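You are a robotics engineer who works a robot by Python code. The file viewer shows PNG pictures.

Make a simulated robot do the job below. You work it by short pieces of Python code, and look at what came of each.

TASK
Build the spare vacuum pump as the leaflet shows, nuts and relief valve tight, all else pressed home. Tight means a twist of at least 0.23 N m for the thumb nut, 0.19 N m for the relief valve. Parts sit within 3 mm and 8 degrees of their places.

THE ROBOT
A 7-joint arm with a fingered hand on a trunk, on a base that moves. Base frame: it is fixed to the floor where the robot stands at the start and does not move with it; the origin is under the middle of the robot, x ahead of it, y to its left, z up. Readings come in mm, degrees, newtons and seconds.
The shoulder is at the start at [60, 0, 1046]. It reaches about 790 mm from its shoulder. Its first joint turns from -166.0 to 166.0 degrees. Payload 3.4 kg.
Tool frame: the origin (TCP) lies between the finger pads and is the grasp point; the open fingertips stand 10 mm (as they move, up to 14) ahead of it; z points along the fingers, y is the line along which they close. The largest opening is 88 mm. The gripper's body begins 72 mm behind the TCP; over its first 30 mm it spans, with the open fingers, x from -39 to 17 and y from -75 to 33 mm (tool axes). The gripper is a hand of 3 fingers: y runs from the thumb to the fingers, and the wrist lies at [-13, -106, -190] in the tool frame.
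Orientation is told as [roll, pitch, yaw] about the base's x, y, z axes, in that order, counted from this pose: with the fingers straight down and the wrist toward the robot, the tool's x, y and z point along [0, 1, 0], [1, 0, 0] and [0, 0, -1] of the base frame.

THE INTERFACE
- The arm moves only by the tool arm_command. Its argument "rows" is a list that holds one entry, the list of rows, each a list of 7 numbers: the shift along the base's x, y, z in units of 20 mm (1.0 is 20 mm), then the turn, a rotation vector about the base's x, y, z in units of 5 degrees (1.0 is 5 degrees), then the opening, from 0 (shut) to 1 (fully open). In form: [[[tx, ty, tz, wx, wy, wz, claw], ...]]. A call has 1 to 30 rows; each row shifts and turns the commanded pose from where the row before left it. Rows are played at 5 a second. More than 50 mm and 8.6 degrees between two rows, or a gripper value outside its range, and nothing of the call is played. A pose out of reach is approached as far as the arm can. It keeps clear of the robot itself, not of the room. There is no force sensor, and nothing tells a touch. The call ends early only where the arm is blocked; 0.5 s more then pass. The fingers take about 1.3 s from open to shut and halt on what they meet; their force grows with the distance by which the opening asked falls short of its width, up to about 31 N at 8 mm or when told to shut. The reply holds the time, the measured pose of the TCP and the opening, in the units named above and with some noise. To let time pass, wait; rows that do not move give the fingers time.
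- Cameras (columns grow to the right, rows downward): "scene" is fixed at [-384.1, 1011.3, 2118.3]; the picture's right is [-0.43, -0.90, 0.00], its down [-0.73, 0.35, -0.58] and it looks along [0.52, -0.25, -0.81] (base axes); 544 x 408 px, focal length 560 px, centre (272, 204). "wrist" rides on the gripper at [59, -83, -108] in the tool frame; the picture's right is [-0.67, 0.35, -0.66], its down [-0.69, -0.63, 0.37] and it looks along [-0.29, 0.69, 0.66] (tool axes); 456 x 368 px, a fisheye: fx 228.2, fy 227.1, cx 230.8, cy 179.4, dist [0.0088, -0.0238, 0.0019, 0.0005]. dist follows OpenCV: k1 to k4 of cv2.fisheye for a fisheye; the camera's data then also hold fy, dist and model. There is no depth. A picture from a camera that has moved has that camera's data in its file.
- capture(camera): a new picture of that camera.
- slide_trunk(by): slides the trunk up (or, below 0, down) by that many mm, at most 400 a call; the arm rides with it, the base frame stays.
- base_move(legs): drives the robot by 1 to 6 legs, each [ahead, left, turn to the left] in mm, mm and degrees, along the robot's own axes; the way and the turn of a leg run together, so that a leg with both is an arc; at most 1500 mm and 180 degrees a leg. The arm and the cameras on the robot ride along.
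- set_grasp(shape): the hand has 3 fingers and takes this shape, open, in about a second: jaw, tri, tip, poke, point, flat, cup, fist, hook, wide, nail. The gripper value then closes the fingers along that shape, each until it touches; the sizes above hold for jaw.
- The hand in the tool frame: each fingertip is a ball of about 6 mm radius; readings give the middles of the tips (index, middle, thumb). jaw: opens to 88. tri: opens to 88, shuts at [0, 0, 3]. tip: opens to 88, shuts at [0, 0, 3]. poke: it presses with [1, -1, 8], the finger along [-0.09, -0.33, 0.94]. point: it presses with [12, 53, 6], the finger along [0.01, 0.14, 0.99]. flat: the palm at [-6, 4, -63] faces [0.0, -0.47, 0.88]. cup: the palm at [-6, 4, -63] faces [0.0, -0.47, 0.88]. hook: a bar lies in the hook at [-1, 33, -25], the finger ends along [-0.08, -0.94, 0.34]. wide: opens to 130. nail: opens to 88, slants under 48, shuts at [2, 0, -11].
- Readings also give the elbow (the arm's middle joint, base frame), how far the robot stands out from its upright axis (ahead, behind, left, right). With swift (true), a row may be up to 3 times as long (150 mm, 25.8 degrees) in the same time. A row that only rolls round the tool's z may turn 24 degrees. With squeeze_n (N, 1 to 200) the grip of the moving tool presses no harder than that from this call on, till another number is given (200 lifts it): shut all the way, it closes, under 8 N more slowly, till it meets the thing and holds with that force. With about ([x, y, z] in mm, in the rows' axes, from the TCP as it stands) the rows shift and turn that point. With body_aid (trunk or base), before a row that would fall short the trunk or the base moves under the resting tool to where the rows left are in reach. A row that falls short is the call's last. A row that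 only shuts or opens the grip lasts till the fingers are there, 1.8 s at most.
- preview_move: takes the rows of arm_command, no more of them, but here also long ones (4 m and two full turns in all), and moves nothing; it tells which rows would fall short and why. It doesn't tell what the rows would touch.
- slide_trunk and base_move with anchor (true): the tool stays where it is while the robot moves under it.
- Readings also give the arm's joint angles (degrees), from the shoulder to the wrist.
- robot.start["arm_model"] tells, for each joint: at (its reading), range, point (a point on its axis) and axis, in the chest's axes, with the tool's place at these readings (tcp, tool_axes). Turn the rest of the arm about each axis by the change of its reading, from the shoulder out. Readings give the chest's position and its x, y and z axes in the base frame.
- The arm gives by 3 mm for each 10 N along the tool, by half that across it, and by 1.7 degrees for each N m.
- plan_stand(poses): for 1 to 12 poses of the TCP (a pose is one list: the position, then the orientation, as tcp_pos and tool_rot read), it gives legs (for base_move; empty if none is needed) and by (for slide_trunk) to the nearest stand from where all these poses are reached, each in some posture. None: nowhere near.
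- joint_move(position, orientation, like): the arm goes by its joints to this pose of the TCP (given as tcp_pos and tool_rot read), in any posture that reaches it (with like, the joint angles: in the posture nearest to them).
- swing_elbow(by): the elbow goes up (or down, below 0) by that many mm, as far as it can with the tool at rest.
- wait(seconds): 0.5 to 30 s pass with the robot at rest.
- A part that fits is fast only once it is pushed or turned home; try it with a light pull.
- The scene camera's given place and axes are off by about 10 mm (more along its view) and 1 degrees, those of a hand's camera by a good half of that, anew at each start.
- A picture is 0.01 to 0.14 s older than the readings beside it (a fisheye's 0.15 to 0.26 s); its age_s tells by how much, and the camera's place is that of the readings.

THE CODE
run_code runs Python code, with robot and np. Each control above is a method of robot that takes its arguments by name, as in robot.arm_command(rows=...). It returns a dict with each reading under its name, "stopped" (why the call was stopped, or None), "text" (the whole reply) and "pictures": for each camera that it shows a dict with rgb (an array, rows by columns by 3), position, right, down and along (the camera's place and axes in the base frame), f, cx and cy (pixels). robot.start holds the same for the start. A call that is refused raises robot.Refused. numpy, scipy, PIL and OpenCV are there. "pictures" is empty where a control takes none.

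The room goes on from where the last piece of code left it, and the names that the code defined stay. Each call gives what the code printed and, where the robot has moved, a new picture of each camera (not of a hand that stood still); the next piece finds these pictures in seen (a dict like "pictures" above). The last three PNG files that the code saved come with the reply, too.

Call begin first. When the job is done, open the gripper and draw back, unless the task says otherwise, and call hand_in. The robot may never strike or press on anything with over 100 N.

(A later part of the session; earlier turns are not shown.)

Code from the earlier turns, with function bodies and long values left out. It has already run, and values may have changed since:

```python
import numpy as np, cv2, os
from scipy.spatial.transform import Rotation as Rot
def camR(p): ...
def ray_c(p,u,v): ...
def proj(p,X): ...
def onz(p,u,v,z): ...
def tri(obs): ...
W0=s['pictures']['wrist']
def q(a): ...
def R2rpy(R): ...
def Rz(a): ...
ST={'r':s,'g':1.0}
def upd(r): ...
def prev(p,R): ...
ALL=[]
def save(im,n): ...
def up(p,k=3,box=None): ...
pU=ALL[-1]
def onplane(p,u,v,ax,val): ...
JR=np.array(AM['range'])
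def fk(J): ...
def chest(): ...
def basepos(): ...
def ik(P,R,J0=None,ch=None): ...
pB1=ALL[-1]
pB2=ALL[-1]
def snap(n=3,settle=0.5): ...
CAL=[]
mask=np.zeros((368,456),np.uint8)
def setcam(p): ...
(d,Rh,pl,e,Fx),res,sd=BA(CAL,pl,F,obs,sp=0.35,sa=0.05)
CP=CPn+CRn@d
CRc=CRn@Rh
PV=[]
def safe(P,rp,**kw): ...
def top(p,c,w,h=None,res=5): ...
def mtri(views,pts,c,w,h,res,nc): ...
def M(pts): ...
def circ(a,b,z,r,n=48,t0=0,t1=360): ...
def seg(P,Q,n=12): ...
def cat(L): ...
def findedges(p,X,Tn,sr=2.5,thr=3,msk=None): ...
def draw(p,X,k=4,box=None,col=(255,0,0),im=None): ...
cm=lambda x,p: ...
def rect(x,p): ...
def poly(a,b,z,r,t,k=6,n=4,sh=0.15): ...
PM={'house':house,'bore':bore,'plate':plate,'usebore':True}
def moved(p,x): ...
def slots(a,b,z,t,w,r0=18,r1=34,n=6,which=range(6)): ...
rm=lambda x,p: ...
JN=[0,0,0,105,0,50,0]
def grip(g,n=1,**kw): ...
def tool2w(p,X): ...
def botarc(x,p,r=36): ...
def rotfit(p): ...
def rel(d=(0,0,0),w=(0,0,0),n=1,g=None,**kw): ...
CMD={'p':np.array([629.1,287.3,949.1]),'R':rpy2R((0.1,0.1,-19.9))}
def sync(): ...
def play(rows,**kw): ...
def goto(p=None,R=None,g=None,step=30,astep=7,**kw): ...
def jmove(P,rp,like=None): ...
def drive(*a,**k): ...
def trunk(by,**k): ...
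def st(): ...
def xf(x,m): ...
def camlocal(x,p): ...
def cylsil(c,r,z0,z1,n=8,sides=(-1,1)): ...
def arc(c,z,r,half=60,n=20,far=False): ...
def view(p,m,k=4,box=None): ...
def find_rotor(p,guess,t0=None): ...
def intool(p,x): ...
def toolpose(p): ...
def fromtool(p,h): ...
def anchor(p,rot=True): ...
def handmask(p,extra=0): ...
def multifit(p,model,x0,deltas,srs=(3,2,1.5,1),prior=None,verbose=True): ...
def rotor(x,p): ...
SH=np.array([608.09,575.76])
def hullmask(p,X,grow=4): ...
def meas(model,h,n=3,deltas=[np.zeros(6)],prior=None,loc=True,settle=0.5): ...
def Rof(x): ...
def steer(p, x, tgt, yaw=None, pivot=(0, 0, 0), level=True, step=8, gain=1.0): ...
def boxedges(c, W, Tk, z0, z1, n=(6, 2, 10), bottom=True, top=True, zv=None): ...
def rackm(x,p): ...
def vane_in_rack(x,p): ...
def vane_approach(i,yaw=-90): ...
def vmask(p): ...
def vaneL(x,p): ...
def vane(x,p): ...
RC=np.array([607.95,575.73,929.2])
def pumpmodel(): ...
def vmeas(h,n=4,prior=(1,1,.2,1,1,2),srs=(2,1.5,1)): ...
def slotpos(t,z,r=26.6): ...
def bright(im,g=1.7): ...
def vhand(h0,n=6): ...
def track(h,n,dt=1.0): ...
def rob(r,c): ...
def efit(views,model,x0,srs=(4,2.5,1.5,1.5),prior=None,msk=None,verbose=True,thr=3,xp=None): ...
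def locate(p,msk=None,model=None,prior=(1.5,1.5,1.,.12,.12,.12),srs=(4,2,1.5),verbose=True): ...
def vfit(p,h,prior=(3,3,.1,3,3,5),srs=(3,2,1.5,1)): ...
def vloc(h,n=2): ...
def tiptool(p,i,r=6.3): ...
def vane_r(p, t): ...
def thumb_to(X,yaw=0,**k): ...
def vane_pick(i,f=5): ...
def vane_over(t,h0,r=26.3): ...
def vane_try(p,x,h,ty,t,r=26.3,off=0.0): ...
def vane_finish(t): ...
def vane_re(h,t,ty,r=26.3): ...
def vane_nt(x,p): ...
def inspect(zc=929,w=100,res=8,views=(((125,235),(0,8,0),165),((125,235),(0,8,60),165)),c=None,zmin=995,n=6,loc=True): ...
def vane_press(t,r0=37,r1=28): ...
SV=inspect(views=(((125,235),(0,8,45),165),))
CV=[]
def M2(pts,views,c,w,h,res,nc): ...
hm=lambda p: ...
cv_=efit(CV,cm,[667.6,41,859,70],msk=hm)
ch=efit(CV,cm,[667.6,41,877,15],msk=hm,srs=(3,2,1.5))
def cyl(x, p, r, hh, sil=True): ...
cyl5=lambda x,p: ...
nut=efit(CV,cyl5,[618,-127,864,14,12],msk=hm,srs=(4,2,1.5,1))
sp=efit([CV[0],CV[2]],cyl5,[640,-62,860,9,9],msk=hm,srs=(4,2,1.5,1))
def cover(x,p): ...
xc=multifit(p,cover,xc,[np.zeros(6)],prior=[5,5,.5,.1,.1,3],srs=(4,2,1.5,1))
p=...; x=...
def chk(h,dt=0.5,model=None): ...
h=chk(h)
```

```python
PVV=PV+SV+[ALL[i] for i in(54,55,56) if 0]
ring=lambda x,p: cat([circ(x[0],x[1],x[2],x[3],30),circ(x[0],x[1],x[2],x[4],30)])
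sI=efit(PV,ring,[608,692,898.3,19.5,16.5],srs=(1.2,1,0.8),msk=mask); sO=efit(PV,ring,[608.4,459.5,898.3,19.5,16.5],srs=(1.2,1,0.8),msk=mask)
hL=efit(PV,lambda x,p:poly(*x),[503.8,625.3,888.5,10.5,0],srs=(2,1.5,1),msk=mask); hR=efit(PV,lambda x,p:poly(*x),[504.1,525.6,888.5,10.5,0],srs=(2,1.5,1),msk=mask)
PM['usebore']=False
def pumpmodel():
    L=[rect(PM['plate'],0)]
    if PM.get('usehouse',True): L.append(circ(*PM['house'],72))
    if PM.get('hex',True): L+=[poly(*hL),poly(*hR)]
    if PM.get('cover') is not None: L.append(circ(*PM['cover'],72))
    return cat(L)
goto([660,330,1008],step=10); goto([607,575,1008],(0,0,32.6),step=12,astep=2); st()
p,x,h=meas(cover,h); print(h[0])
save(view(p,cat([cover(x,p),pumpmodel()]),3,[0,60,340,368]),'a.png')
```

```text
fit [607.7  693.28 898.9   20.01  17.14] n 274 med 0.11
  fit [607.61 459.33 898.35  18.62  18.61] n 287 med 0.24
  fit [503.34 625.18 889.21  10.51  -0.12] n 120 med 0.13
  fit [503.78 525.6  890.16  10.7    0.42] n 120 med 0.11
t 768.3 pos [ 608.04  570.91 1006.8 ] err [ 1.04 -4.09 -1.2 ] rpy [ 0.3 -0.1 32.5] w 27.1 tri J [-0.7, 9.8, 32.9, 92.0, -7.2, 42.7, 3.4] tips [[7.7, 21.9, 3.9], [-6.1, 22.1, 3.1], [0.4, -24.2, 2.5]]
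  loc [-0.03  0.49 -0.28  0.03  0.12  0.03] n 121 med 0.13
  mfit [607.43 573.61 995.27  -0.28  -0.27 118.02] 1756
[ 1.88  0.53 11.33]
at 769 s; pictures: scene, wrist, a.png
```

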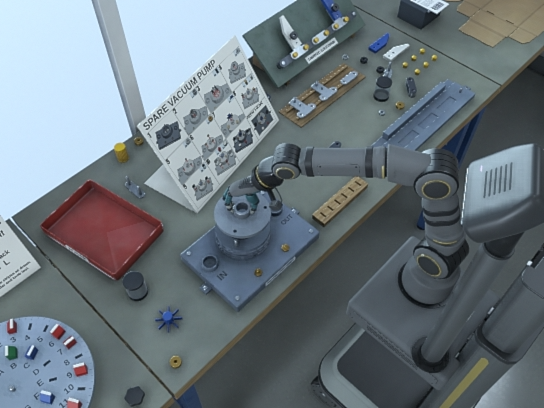

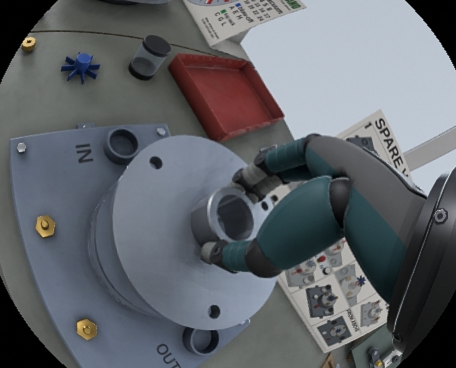

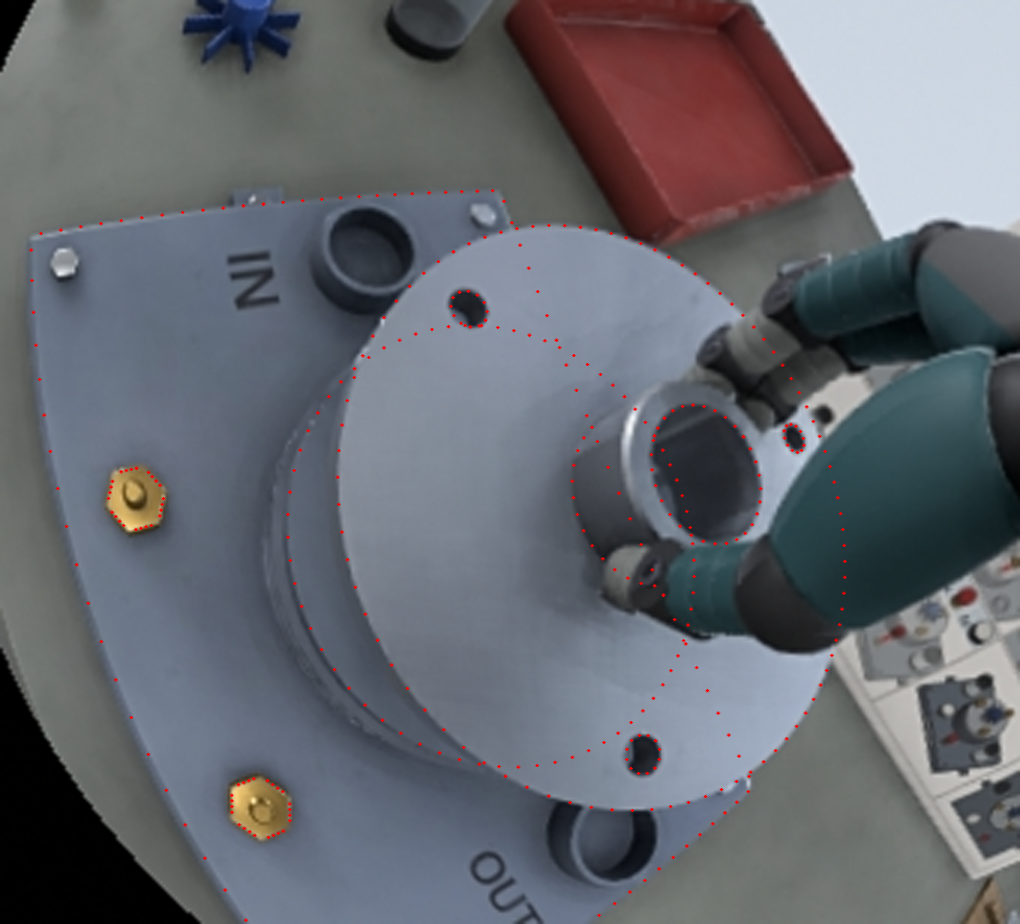

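```python
CB=(0,0,-8)
for z,stp in((968,5),(958,3),(956,1)):
    steer(p,x,[*SH,z],120.16,CB,step=stp); p,x,h=meas(cover,h); print(h[0])
for z in(951,945):
    steer(p,x,[*SH,z],120.16,CB,step=1.5); p,x,h=meas(cover,h); print(h[0])
    if x[2]-8>z+1.5 or np.abs(x[3:5]).max()>1.5: break
st(); save(view(p,cat([cover(x,p),pumpmodel()]),3,[0,60,340,368]),'a.png')
```

```text
steer [  0.79   2.13 -19.28] [0.27 0.27 2.14]
  loc [-0.06 -0.98  0.56  0.01  0.08  0.07] n 114 med 0.11
  mfit [607.83 576.97 976.14  -0.23   0.08 120.06] 1739
[ 1.92  0.53 11.34]
  steer [  0.25  -1.26 -10.15] [ 0.23 -0.08  0.1 ]
  loc [0.31 0.7  0.48 0.06 0.05 0.01] n 112 med 0.12
  mfit [607.81 575.53 965.93   0.05  -0.36 120.55] 1828
[ 1.91  0.53 11.39]
  steer [ 0.33  0.24 -1.93] [-0.05  0.36 -0.39]
  loc [-0.14  0.27  0.04  0.03  0.09  0.03] n 113 med 0.13
  mfit [608.3  575.66 964.1    0.32   0.   120.05] 1774
[ 1.9   0.53 11.37]
  steer [-0.21  0.16 -5.09] [-0.32 -0.    0.11]
  loc [ 0.72 -0.32 -0.17  0.02  0.03  0.07] n 111 med 0.12
  mfit [608.11 575.93 959.36  -0.22   0.32 120.06] 1745
[ 1.89  0.53 11.39]
  steer [-0.08 -0.21 -6.36] [ 0.22 -0.32  0.1 ]
  loc [ 0.5  -0.31  0.43  0.01  0.07  0.11] n 110 med 0.15
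  mfit [608.65 575.49 952.85   0.31   0.18 120.11] 1586
[ 2.06  0.57 11.41]
t 777.2 pos [609.04 573.85 963.7 ] err [ 0.96 -2.21 -1.49] rpy [ 1.  -0.1 34.4] w 27.0 tri J [3.9, 12.4, 37.5, 97.6, -8.2, 35.5, 2.0] tips [[8.9, 21.3, 3.0], [-6.1, 22.1, 3.1], [0.4, -24.2, 2.5]]
at 777 s; pictures: scene, wrist, a.png
```

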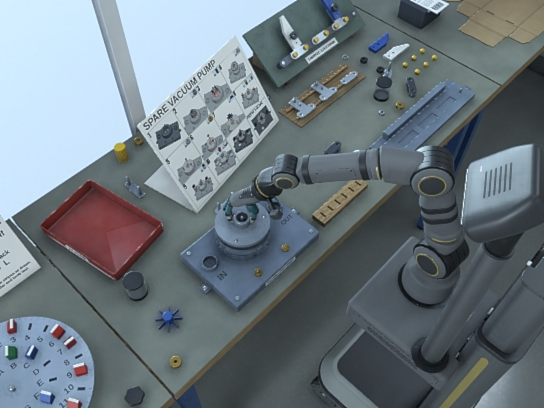

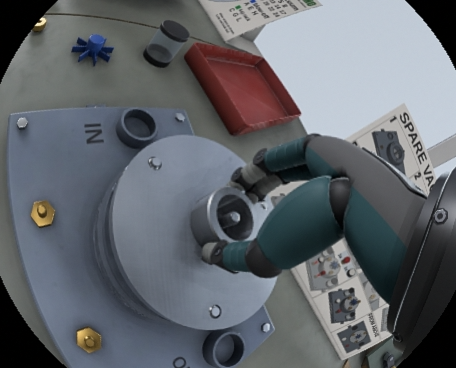

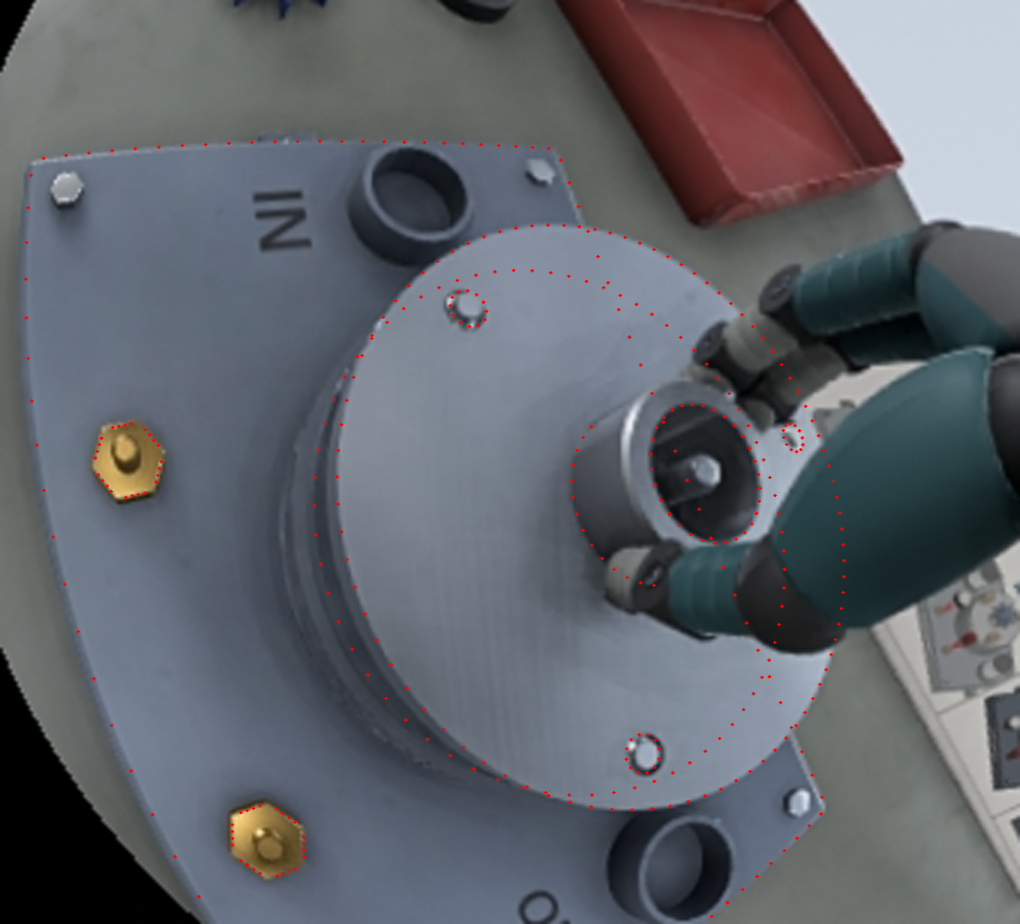

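```python
for z in(937,931):
    steer(p,x,[*SH,z],120.16,CB,step=2); p,x,h=meas(cover,h,n=2); print(h[0])
rel((0,0,-3),n=3); st(); p,x,h=meas(cover,h,n=2)
rel((0,0,-4),n=3); st(); p,x,h=meas(cover,h,n=2); print(h[0])
rel((0,0,4),n=2); grip(0.7,2,squeeze_n=200); goto(CMD['p']+[0,0,60],step=12); grip(1.0)
SV=inspect(938,views=(((125,235),(0,8,55),175),((140,215),(0,4,-10),185)),zmin=1000,loc=False)
for p in SV:
    PM['usehouse']=False; locate(p); xx=multifit(p,cover,[*SH,938,0,0,120.16],[np.zeros(6)])
save(bright(np.hstack([top(p,[*RC[:2],938],160,160,5.5) for p in SV]),1.3),'a.png')
```

```text
steer [-0.6   0.33 -7.84] [-0.31 -0.18  0.05]
  loc [-0.02  0.37  0.89  0.09  0.08  0.05] n 104 med 0.15
  mfit [607.88 576.06 945.28   0.7    0.08 120.63] 1577
[ 2.2   0.71 11.41]
  steer [ 0.18 -0.17 -6.25] [-0.7  -0.07 -0.47]
  loc [ 0.26 -0.89  0.66  0.04  0.04  0.16] n 104 med 0.15
  mfit [608.51 575.67 939.18  -0.16  -0.04 119.12] 1636
[ 1.81  0.58 11.34]
t 781.5 pos [609.74 574.87 948.7 ] err [ 2.07 -1.35  0.6 ] rpy [-0.3  0.2 34. ] w 27.7 tri J [1.8, 13.1, 36.2, 99.3, -11.7, 33.4, 5.1] tips [[6.8, 22.8, 3.2], [-7.9, 21.1, 3.4], [-0.3, -22.8, 2.1]]
  loc [-0.58 -0.59  0.45  0.05  0.12  0.09] n 104 med 0.18
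  mfit [608.68 575.67 938.94   0.06  -0.05 119.24] 1621
t 782.9 pos [609.68 575.   948.2 ] err [ 2.02 -1.23  4.1 ] rpy [-0.2  0.  34.1] w 27.7 tri J [1.6, 13.3, 36.0, 99.3, -12.0, 33.2, 5.4] tips [[6.8, 22.8, 3.2], [-7.9, 21.1, 3.4], [-0.4, -24.1, 1.6]]
  loc [0.16 0.54 0.08 0.04 0.07 0.01] n 104 med 0.15
  mfit [608.58 575.67 938.87   0.07  -0.04 119.2 ] 1604
[ 1.15  0.64 10.35]
  loc [-0.19 -0.57  1.35 -0.08  0.02  0.02] n 97 med 0.14
  mfit [608.14 575.6  938.67   0.07  -0.29 119.35] 2232
  loc [-0.01 -1.19  0.62  0.05  0.01  0.03] n 95 med 0.12
  mfit [608.6  575.46 938.47  -0.    -0.14 119.67] 2019
at 805 s; pictures: scene, wrist, a.png
```

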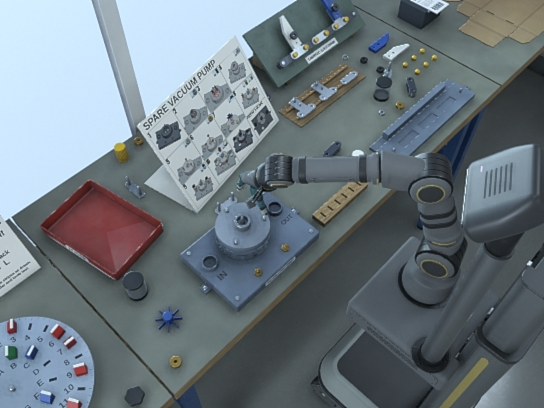

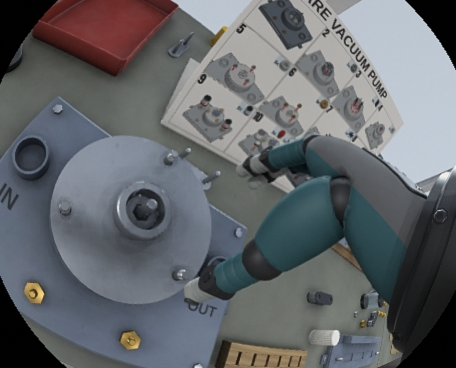

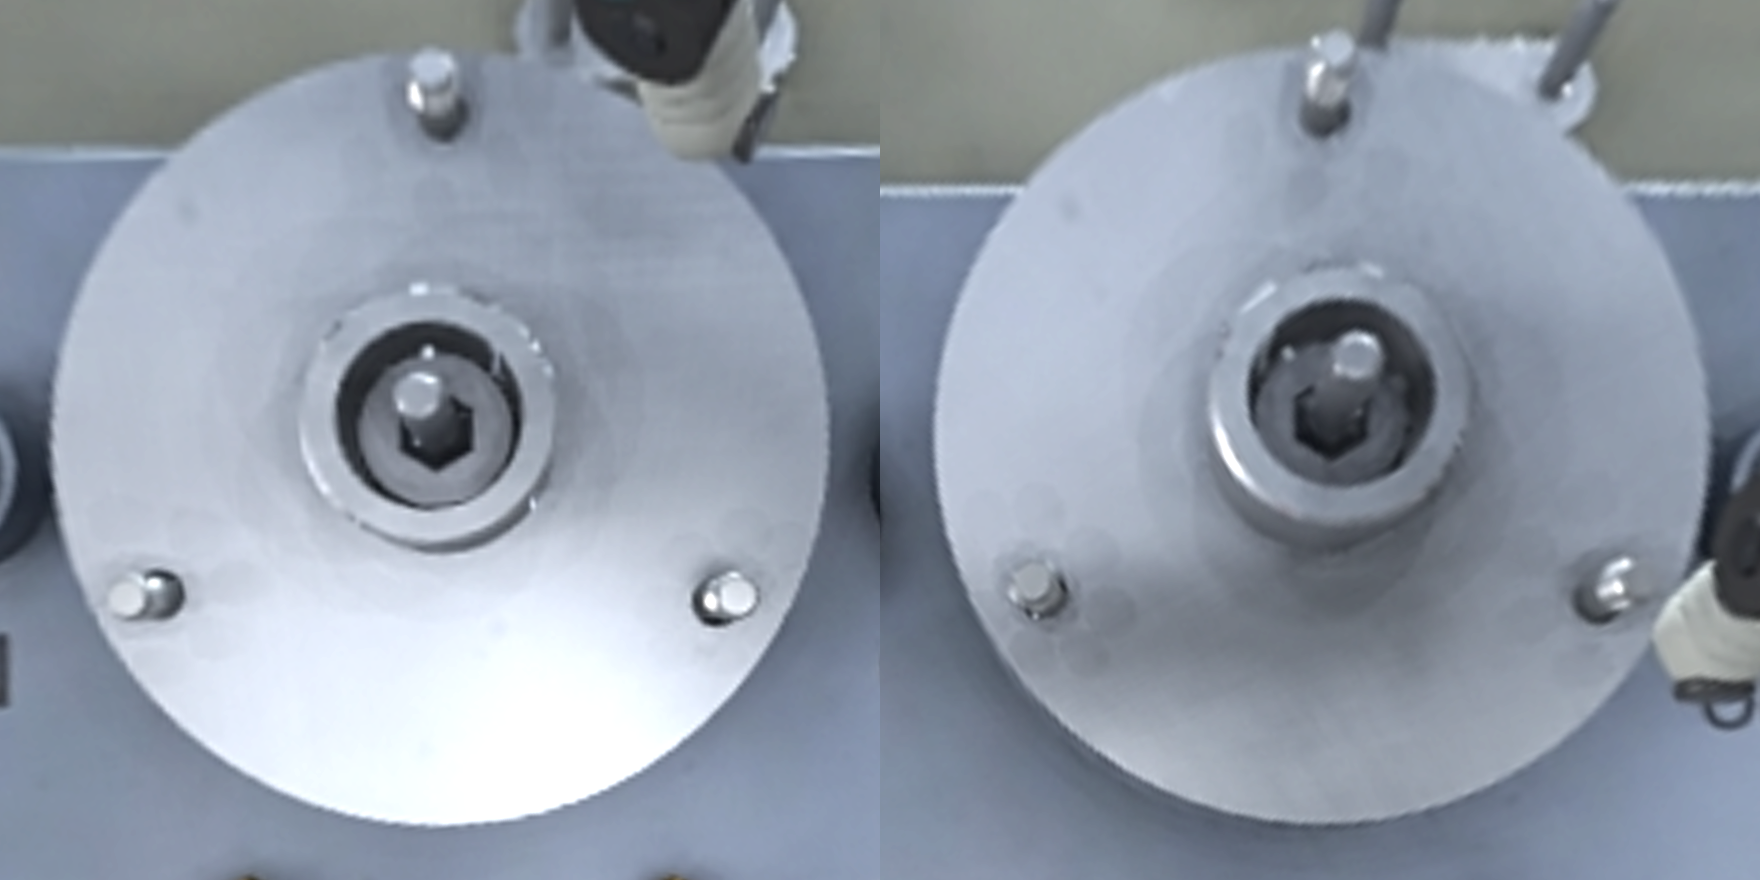

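```python
PM['cover']=efit(SV,cm,[608.3,575.5,938.5,70.3],srs=(1.5,1),msk=hm)
LC,lx,ly=pl; ln=np.cross(ly,lx); np.set_printoptions(precision=3); print(LC,lx,ly,ln); np.set_printoptions(precision=2)
def board(x,p):
    u0,u1,v0,v1=x; c=[LC+u*lx+v*ly for u,v in[(u0,v0),(u1,v0),(u1,v1),(u0,v1)]]; return cat([seg(c[i],c[(i+1)%4],25) for i in range(4)])
bd=efit(CAL,board,[-204,204,-147,152],srs=(10,5,2,1.5),msk=mask)
print([LC+u*lx+v*ly for u,v in[(bd[0],bd[2]),(bd[1],bd[2]),(bd[1],bd[3]),(bd[0],bd[3])]])
for p in (pB1,pB2):
    p['np']=p['position'].copy(); p['nR']=camR(p); setcam(p)
for n,pts in dict(rearL=((580,860),(230,955)),gussetrear=((677,828),(333,897)),rearR=((838,730),(497,737)),yel=((506,698),(124,770)),yeltop=((542,638),(142,694)),nut=((586,673),(208,722)),valvetop=((677,666),(309,698)),pin1=((529,779),(152,877)),pin2=((579,862),(227,973))).items():
    print(n,*tri([(pB1,q(pts[0][0]),q(pts[0][1])),(pB2,q(pts[1][0]),q(pts[1][1]))]),onz(pB2,q(pts[1][0]),q(pts[1][1]),853))
for n,(u,v),z in [('gauge',(380,720),853),('gaugetop',(385,697),880),('spacer',(467,696),855),('gussetfront',(584,1062),855)]: print(n,onz(pB2,q(u),q(v),z))
save(bright(np.hstack([up(pB2,8,[20,210,190,260])]),1.4),'a.png')
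```

```text
fit [608.18 575.58 939.73  69.87] n 92 med 0.09
[880.025 420.108 984.793] [ 0.194 -0.981 -0.003] [-0.49  -0.094 -0.867] [-0.85  -0.17   0.499]
  fit [-198.66  220.24 -144.86  147.24] n 548 med 0.23
[array([ 912.45,  628.6 , 1111.  ]), array([ 993.77,  217.67, 1109.58]), array([850.63, 190.22, 856.45]), array([769.3 , 601.15, 857.87])]
rearL [950.44 645.74 864.9 ] [1.36 1.36] [956.86 637.69 853.  ]
gussetrear [954.36 571.28 871.68] [0.2 0.2] [962.84 552.48 853.  ]
rearR [1019.34  284.15  875.63] [1.77 1.77] [1037.53  234.5   853.  ]
yel [1075.13  623.89  853.89] [0.2 0.2] [1076.14  623.23  853.  ]
yeltop [1079.09  623.21  903.92] [0.82 0.82] [1135.43  576.21  853.  ]
nut [1099.65  544.15  859.16] [0.66 0.66] [1106.52  537.49  853.  ]
valvetop [1099.47  454.13  873.3 ] [0.25 0.25] [1120.69  423.92  853.  ]
pin1 [987.43 669.68 886.54] [0.06 0.06] [1008.    647.73  853.  ]
pin2 [935.15 671.11 890.16] [0.28 0.28] [949.52 646.56 853.  ]
gauge [1086.45  367.29  853.  ]
gaugetop [1085.31  381.24  880.  ]
spacer [1096.37  210.69  855.  ]
gussetfront [804.85 523.22 855.  ]
at 805 s; pictures: a.png
```

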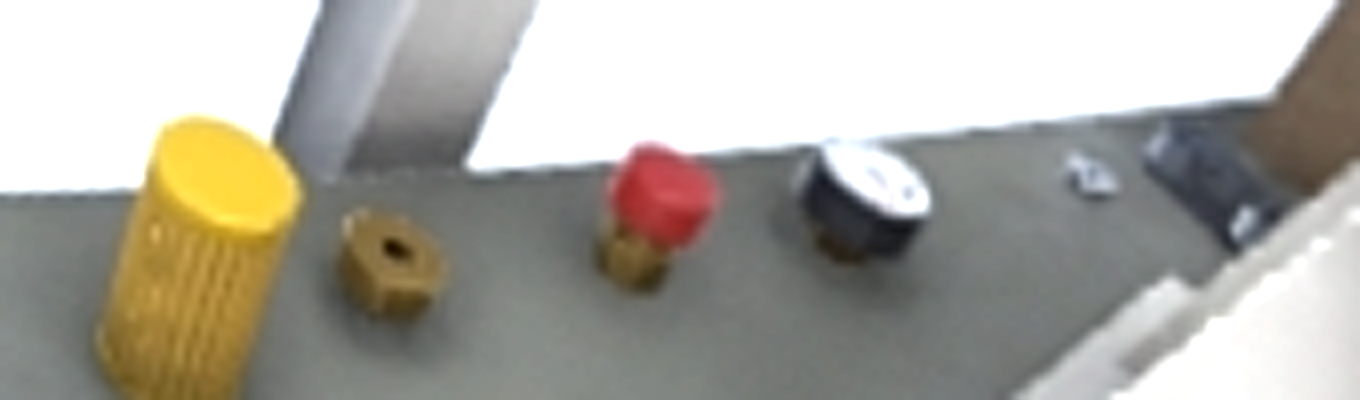

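```python
PM['cover']=np.array([608.3,575.55,938.8,70.2])
goto([560,480,1060],(0,0,0)); 
BV=[]
for P,rp in [([470,560,960],(0,15,-80)),([480,120,960],(0,15,95)),]:
    print(prev(P,rp)['text'][:150])
c,C=chest(); print(c)
def lookpose(camp,tg,uv=(150,170),J0=None):
    best=None; d=np.array(tg,float)-camp; d/=np.linalg.norm(d); r=CRc@ray_c(W0,*uv)
    R1=Rot.align_vectors([d],[r])[0].as_matrix()
    for a in range(0,360,15):
        R=Rot.from_rotvec(d*np.radians(a)).as_matrix()@R1; P=np.array(camp)-R@CP; J,e,pts=ik(P,R,J0=JN)
        if e<1:
            mg=np.minimum(J-JR[:,0],JR[:,1]-J).min()
            if best is None or mg>best[0]: best=(mg,P,R,J)
    return best
for camp in([420,600,1040],[420,30,1040],[400,620,950]):
    b=lookpose(np.array(camp,float),c+[130,0,-190]); print(camp,None if b is None else (b[0],b[1],R2rpy(b[2]),b[3]))
```

```text
every row is in reach
fingertips at the last pose, as now bent (base frame): [[276.0, 653.0, 946.0], [263.0, 645.0, 945.0], [220.0, 731.0, 973.0]]
every row is in reach
fingertips at the last pose, as now bent (base frame): [[381.0, 319.0, 946.0], [394.0, 326.0, 945.0], [429.0, 237.0, 973.0]]
[135.44 306.58 964.1 ]
[420, 600, 1040] (np.float64(1.0307224063298293), array([420.41, 510.13, 921.85]), array([ 71.  ,  59.8 , 155.13]), array([-32.1 ,  40.5 ,  25.02,  78.78, -17.03, 113.97, -37.94]))
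[420, 30, 1040] (np.float64(5.577035455743271), array([323.66,  83.75, 940.67]), array([ 43.32,  81.69, -13.86]), array([ 36.52,  30.04, -33.81,  92.37,   8.69, 109.42, -19.38]))
[400, 620, 950] (np.float64(1.9602590934326258), array([397.4 , 511.95, 848.24]), array([ 91.01,  55.16, 178.05]), array([-36.65,  54.2 ,  25.32,  79.29, -20.98, 113.04, -36.21]))
at 809 s; pictures: scene, wrist
```

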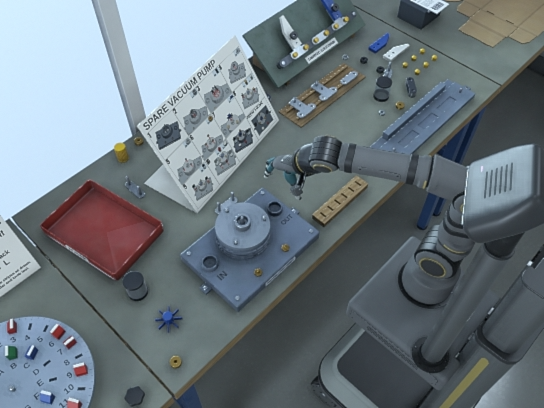

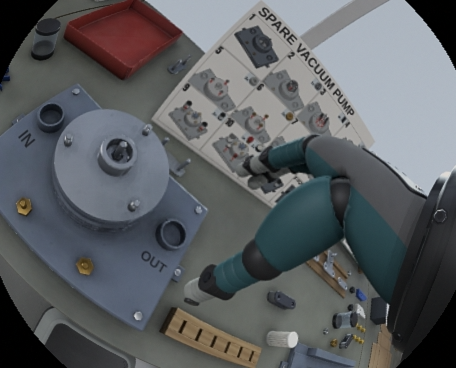

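```python
for P,rp in [([450,540,1000],(0,15,-80)),([470,250,1000],(0,15,85))]:
    goto([540,400,1050],(0,5,0))
    if safe(P,rp): BV.append(snap(2)); st()
save(bright(np.hstack([up(p,2) for p in BV]),1.3),'a.png')
```

```text
t 817.3 pos [451.76 537.53 998.5 ] err [ 1.76 -2.47 -1.5 ] rpy [  0.5  14.8 -79.9] w 81.4 tri J [-10.1, 5.2, 42.0, 94.9, -19.8, 96.2, 133.6] tips [[8.1, 49.9, 1.0], [-6.9, 50.1, 2.6], [0.0, -50.8, 1.3]]
t 826.1 pos [471.64 247.5  998.3 ] err [ 1.64 -2.5  -1.7 ] rpy [ 0.1 14.9 84.6] w 81.4 tri J [-21.7, -11.9, -39.0, 108.6, 14.3, 85.1, -102.2] tips [[8.1, 49.9, 1.0], [-6.9, 50.1, 2.6], [0.0, -50.8, 1.3]]
at 827 s; pictures: scene, wrist, a.png
```

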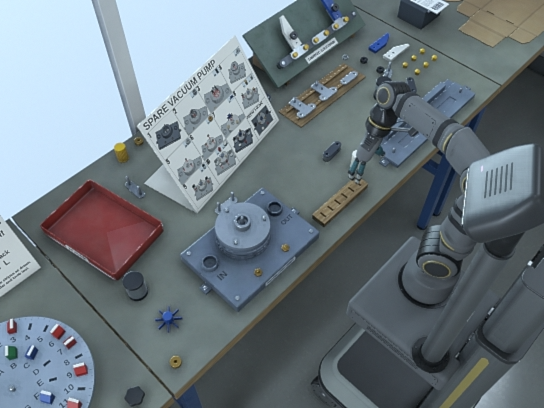

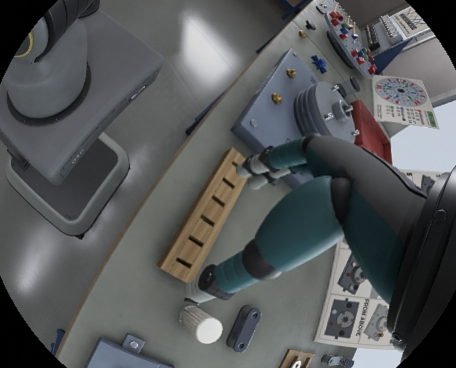

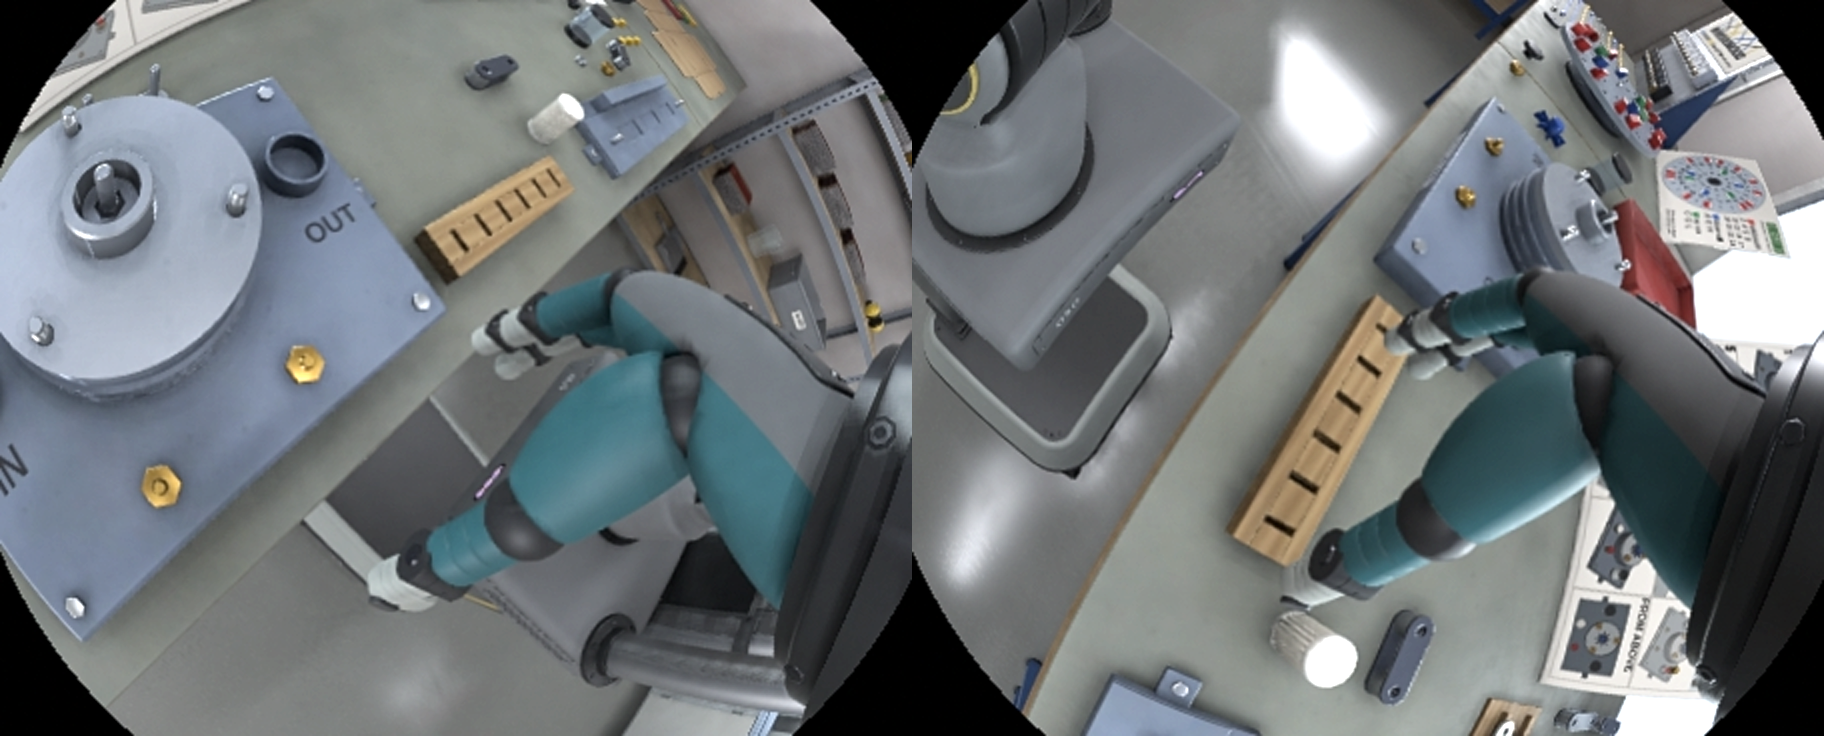

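```python
q2=lambda a:(a+.5)/2-.5
c,C=chest(); print(c)
for n,a,b in [('lamp',(490,483),(1187-912,185)),('050',(567,381),(1068-912,312))]:
    X,r_=tri([(BV[0],q2(a[0]),q2(a[1])),(BV[1],q2(b[0]),q2(b[1]))]); print(n,C.T@(X-c),r_)
p=BV[1]
for z in(-190,-200,-210):
    pts=np.array([onz(p,q2(u-912),q2(v),c[2]+z)-c for u,v in[(1095,160),(1070,215),(1000,250),(945,238),(926,200)]])
    A_=np.c_[2*pts[:,:2],np.ones(5)]; s_=np.linalg.lstsq(A_,(pts[:,:2]**2).sum(1),rcond=None)[0]; print('ring',z,s_[:2],np.sqrt(s_[2]+s_[0]**2+s_[1]**2), 'corners',onz(p,q2(1030-912),q2(335),c[2]+z)-c,onz(p,q2(1228-912),q2(118),c[2]+z)-c)
for u,v in[(1028,371),(1130,290),(1228,150)]: print('bottom',onplane(p,q2(u-912),q2(v),0,c[0]+150)-c)
ed=efit(BV+[PV[0],PV[2],PV[4]],lambda x,p:seg([x[0],100,x[2]],[x[1],750,x[2]],60),[436,436,851.3],srs=(5,3,2),prior=[100,100,0.05],msk=hm)
pU['np']=pU['position'].copy(); pU['nR']=camR(pU); setcam(pU)
print(pU['position'])
for n,(u,v) in dict(tabletop=(900,135),tablebot=(838,167),apronbot=(790,240)).items(): print(n,[onplane(pU,q(u),q(v),0,a) for a in(437,470)])
print(onz(pU,q(112),q(705),0))
```

```text
[136.8  307.36 966.5 ]
lamp [ 176.28  112.11 -198.84] [1.12 1.12]
050 [ 177.73  -43.68 -197.54] [0.08 0.08]
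ring -190 [40.26 12.16] 82.55183611618031 corners [ 167.86  -75.77 -190.  ] [ 152.15  198.03 -190.  ]
ring -200 [33.69 15.59] 84.92195466914981 corners [ 164.94  -74.86 -200.  ] [ 148.78  206.8  -200.  ]
ring -210 [27.11 19.02] 87.29207322211923 corners [ 162.03  -73.95 -210.  ] [ 145.42  215.56 -210.  ]
bottom [ 150.    -92.9  -328.33]
bottom [ 150.    102.66 -510.63]
bottom [ 150.    255.29 -302.09]
  fit [436.22 434.21 851.3 ] n 186 med 0.19
[114.66 875.53 773.17]
tabletop [array([437.  , 741.59, 853.42]), array([470.  , 727.87, 861.64])]
tablebot [array([437.  , 748.37, 817.61]), array([470.  , 735.35, 822.16])]
apronbot [array([437.  , 734.21, 774.99]), array([470.  , 719.75, 775.18])]
[479.11 904.67   0.  ]
at 827 s; pictures: none, as the robot has not moved
```

```python
goto([600,300,1030],(0,0,20)); upd(robot.set_grasp(shape='poke')); 
Xb=LC+190*lx+115*ly; tipc=Xb+6.3*ln; print(tipc)
hdir=np.array([0.98,0.195,0]); rp=(0,-28,5)
print(prev(tipc+hdir*8,rp)['text'])
goto([720,230,930],rp); goto(tipc-hdir*25,rp,step=15); p0=snap(3)
lm=lambda x,p:(lambda m:((m[0]-LC)@Rz(x[2]).T+LC+[x[0],x[1],0],m[1]@Rz(x[2]).T))(board(bd,p))
x0=efit([p0],lm,[0,0,0],msk=hm); anchor(p0)
goto(tipc-hdir*4,rp,step=5); st(); goto(tipc+hdir*5,rp,step=1.5); st(); p1=snap(2); goto(tipc-hdir*25,rp,step=5); p2=snap(3); x2=efit([p2],lm,[0,0,0],msk=hm,srs=(8,4,2,1.5))
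save(np.hstack([view(p,lm(x0,p),2,[0,0,320,368]) for p in(p0,p1,p2)]),'a.png')
```

```text
[855.2  221.85 887.63]
every row is in reach
fingertips at the last pose, as now bent (base frame): [[733.0, 515.0, 887.0], [716.0, 496.0, 919.0], [713.0, 514.0, 919.0]]
  fit [-1.91 -0.59  0.46] n 28 med 0.04
t 839.8 pos [852.23 220.61 888.4 ] err [ 0.95 -0.45  0.77] rpy [ -0.3 -27.9   4.9] w 0.4 poke J [-3.6, 45.9, -26.8, 77.1, 110.7, 27.2, -103.3] tips [[1.8, 0.4, 2.9], [-7.8, -2.9, -39.0], [4.8, -2.7, -34.8]]
t 841.3 pos [860.95 221.09 888.3 ] err [ 0.85 -1.73  0.67] rpy [ -0.3 -27.9   4.9] w 0.4 poke J [-3.0, 47.7, -26.6, 74.1, 108.9, 26.9, -100.6] tips [[1.8, 0.4, 2.9], [-7.8, -2.9, -39.0], [4.8, -2.7, -34.8]]
  fit [1.06 1.25 1.45] n 32 med 0.04
at 844 s; pictures: scene, wrist, a.png
```

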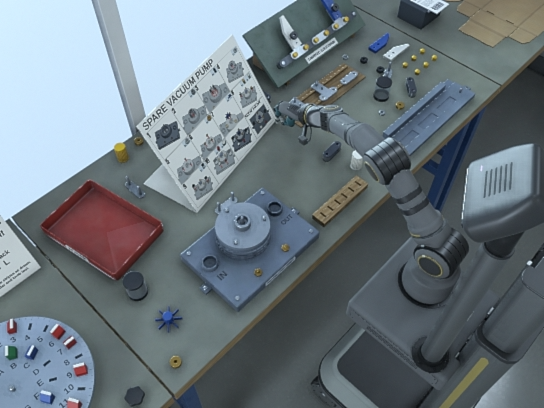

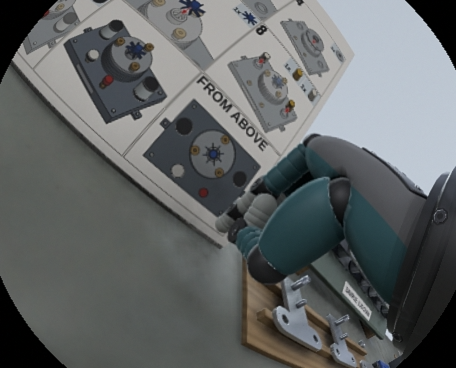

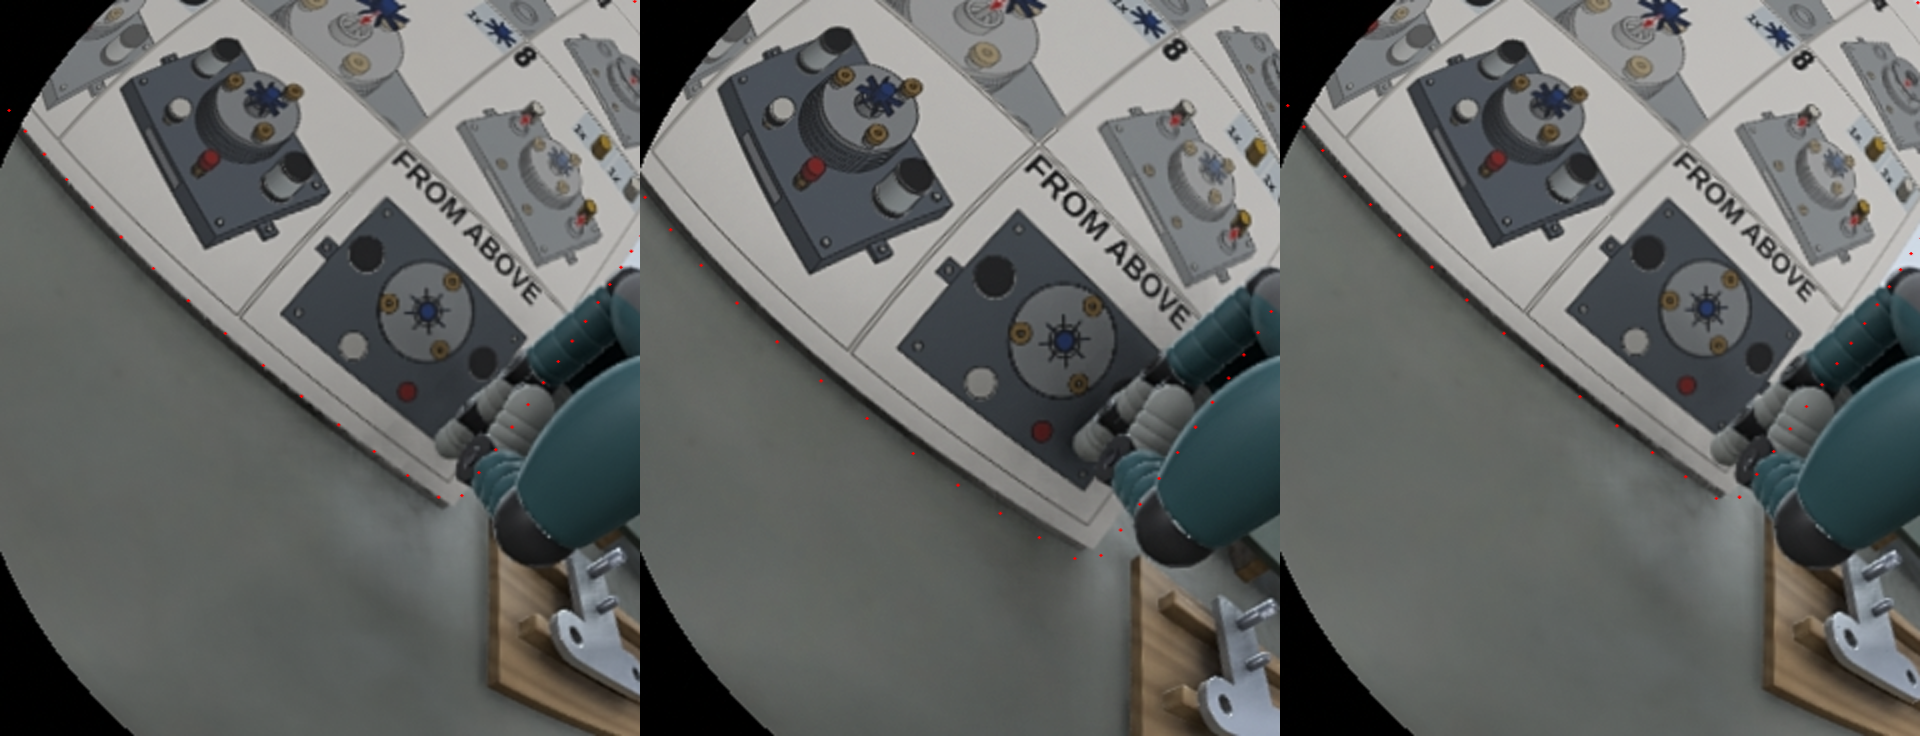

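```python
goto([720,230,960],rp); goto([560,280,1130],(0,0,0)); trunk(120); drive(110,-330); st()
c,C=chest(); PK=[]
for P,rp_ in [([560,-560,1200],(0,5,-60)),([560,-650,1200],(0,0,-75))]:
    if safe(P,rp_): PK.append(snap(2))
save(bright(np.vstack([top(p,[790,-800,851],1300,760,1.1) for p in PK]),1.2),'a.png')
```

```text
base [ 103.91 -346.86    0.4 ] [460.0, 275.0, 281.0, 271.0]
t 854.1 pos [ 530.05 -374.97 1251.9 ] err [0. 0. 0.] rpy [-0.1 -0.1 -0.1] w 0.4 poke J [-7.4, -15.5, -13.0, 93.6, -0.1, 64.6, -5.9] tips [[3.7, -2.9, 1.1], [-7.8, -2.9, -39.0], [5.5, -3.1, -34.6]]
at 859 s; pictures: scene, wrist, a.png
```

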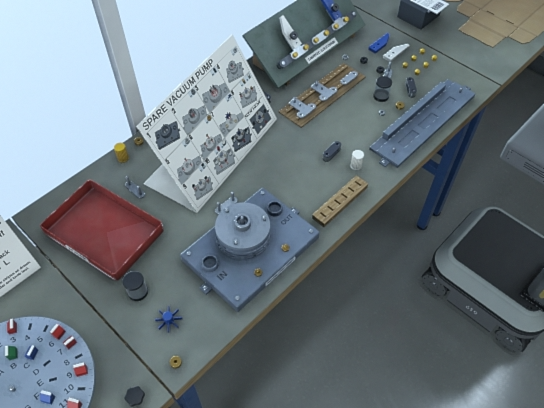

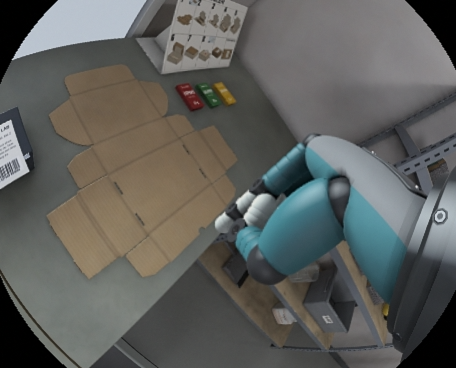

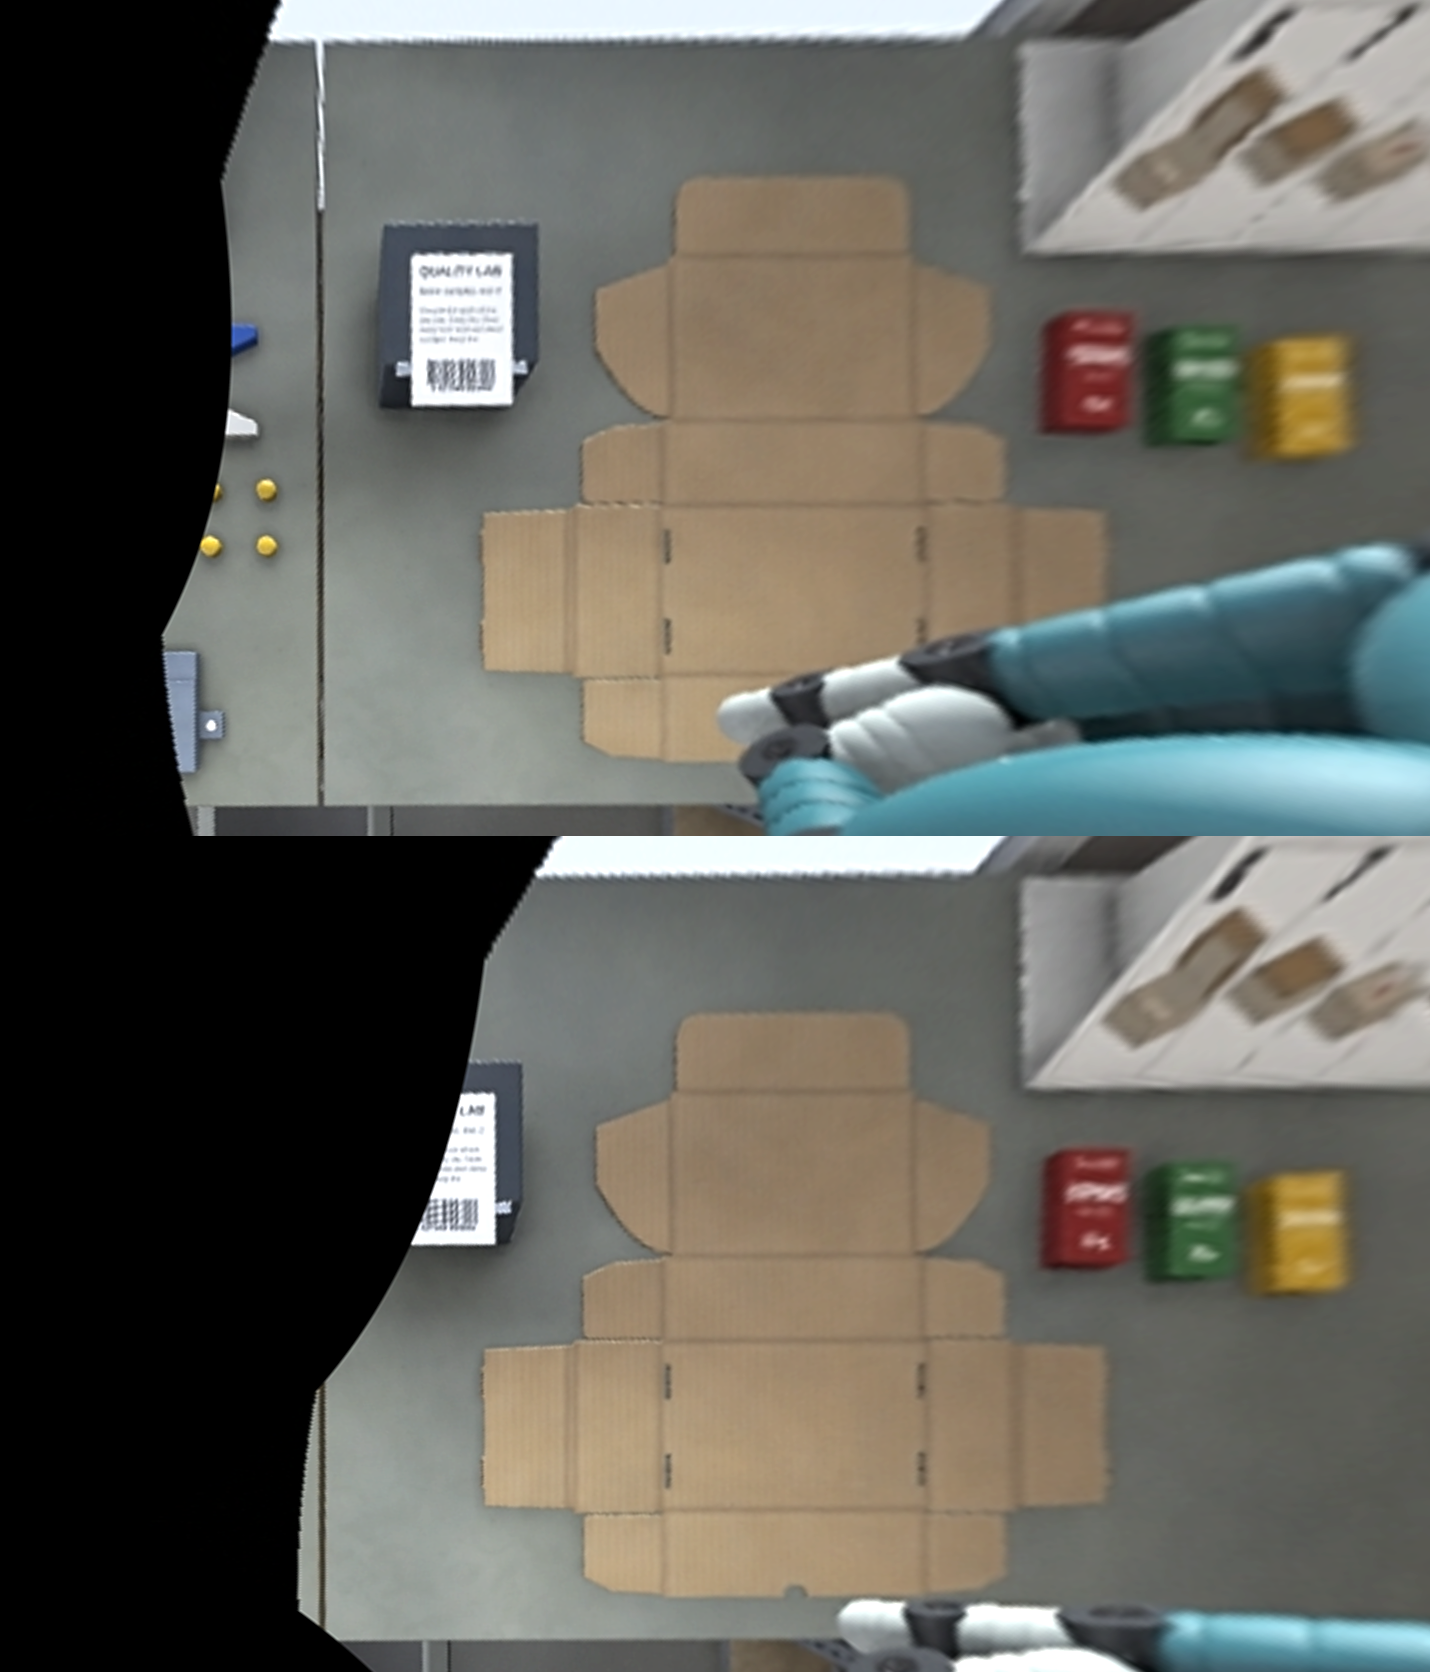

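```python
goto([480,-420,1250],(0,0,0)); drive(110,520); r=trunk(ST['r']['trunk travel left (down, up)'][1]-3); drive(215,520); c,C=chest(); print(c)
drive(215+ (241-c[0])+ (basepos()[0]-215),520); c,C=chest(); print(c,np.degrees(np.arctan2(C[1,0],C[0,0])))
upd(robot.set_grasp(shape='tri')); grip(0.55,2)
def LR(phi,tau,yaw=0):
    Rt=Rot.from_rotvec(lx*np.radians(tau)).as_matrix()
    if (Rt@ly)[2]>ly[2]: Rt=Rt.T
    ly_,ln_=Rt@ly,Rt@ln; z=np.cos(np.radians(phi))*ly_+np.sin(np.radians(phi))*lx; y=-ln_; return Rz(yaw)@np.c_[np.cross(y,z),y,z]
G=LC+11*lx-127*ly+[2.5,0,0]-2*ln
for P,R in [(G+[-130,0,50],LR(55,20)),(G+[0,10,45],LR(55,20)),(G,LR(42,20))]:
    J,e,pts=ik(P,R,J0=[0,40,0,60,0,40,60]); print(P,R2rpy(R),J,e,np.linalg.norm(pts[5]-pts[1]))
st()
```

```text
base [107.6  519.09   0.4 ] [408.0, 274.0, 273.0, 272.0]
base [209.8  519.74   0.7 ] [407.0, 278.0, 273.0, 272.0]
[ 211.75  520.08 1112.  ]
base [243.12 521.48   0.6 ] [408.0, 278.0, 273.0, 272.0]
[ 240.5   520.75 1112.  ] 0.7427917408502384
[ 818.6   421.59 1143.82] [-54.8    9.93  11.23] [-12.25  15.9  -10.3   94.2  -57.65  40.2    4.97] 0.16269468925150696 440.40312596965754
[ 948.6   431.59 1138.82] [-54.8    9.93  11.23] [ -3.82  71.96  -9.43   2.   -30.65  67.15 -27.77] 7.181010308886388 572.057951731421
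[ 948.6   421.59 1093.82] [-41.8    9.93  11.23] [ -0.91  56.77  -4.84  33.43 -27.14  53.62 -19.51] 0.04723336304228273 566.7175837856944
t 873.4 pos [ 615.71  447.51 1276.8 ] err [0. 0. 0.] rpy [-0.3  0.1  0.3] w 47.8 tri J [-4.4, -24.5, -17.7, 100.2, 0.9, 67.1, -13.9] tips [[7.2, 30.6, 4.4], [-7.6, 29.4, 3.9], [-0.7, -30.1, 3.3]]
at 873 s; pictures: scene, wrist
```

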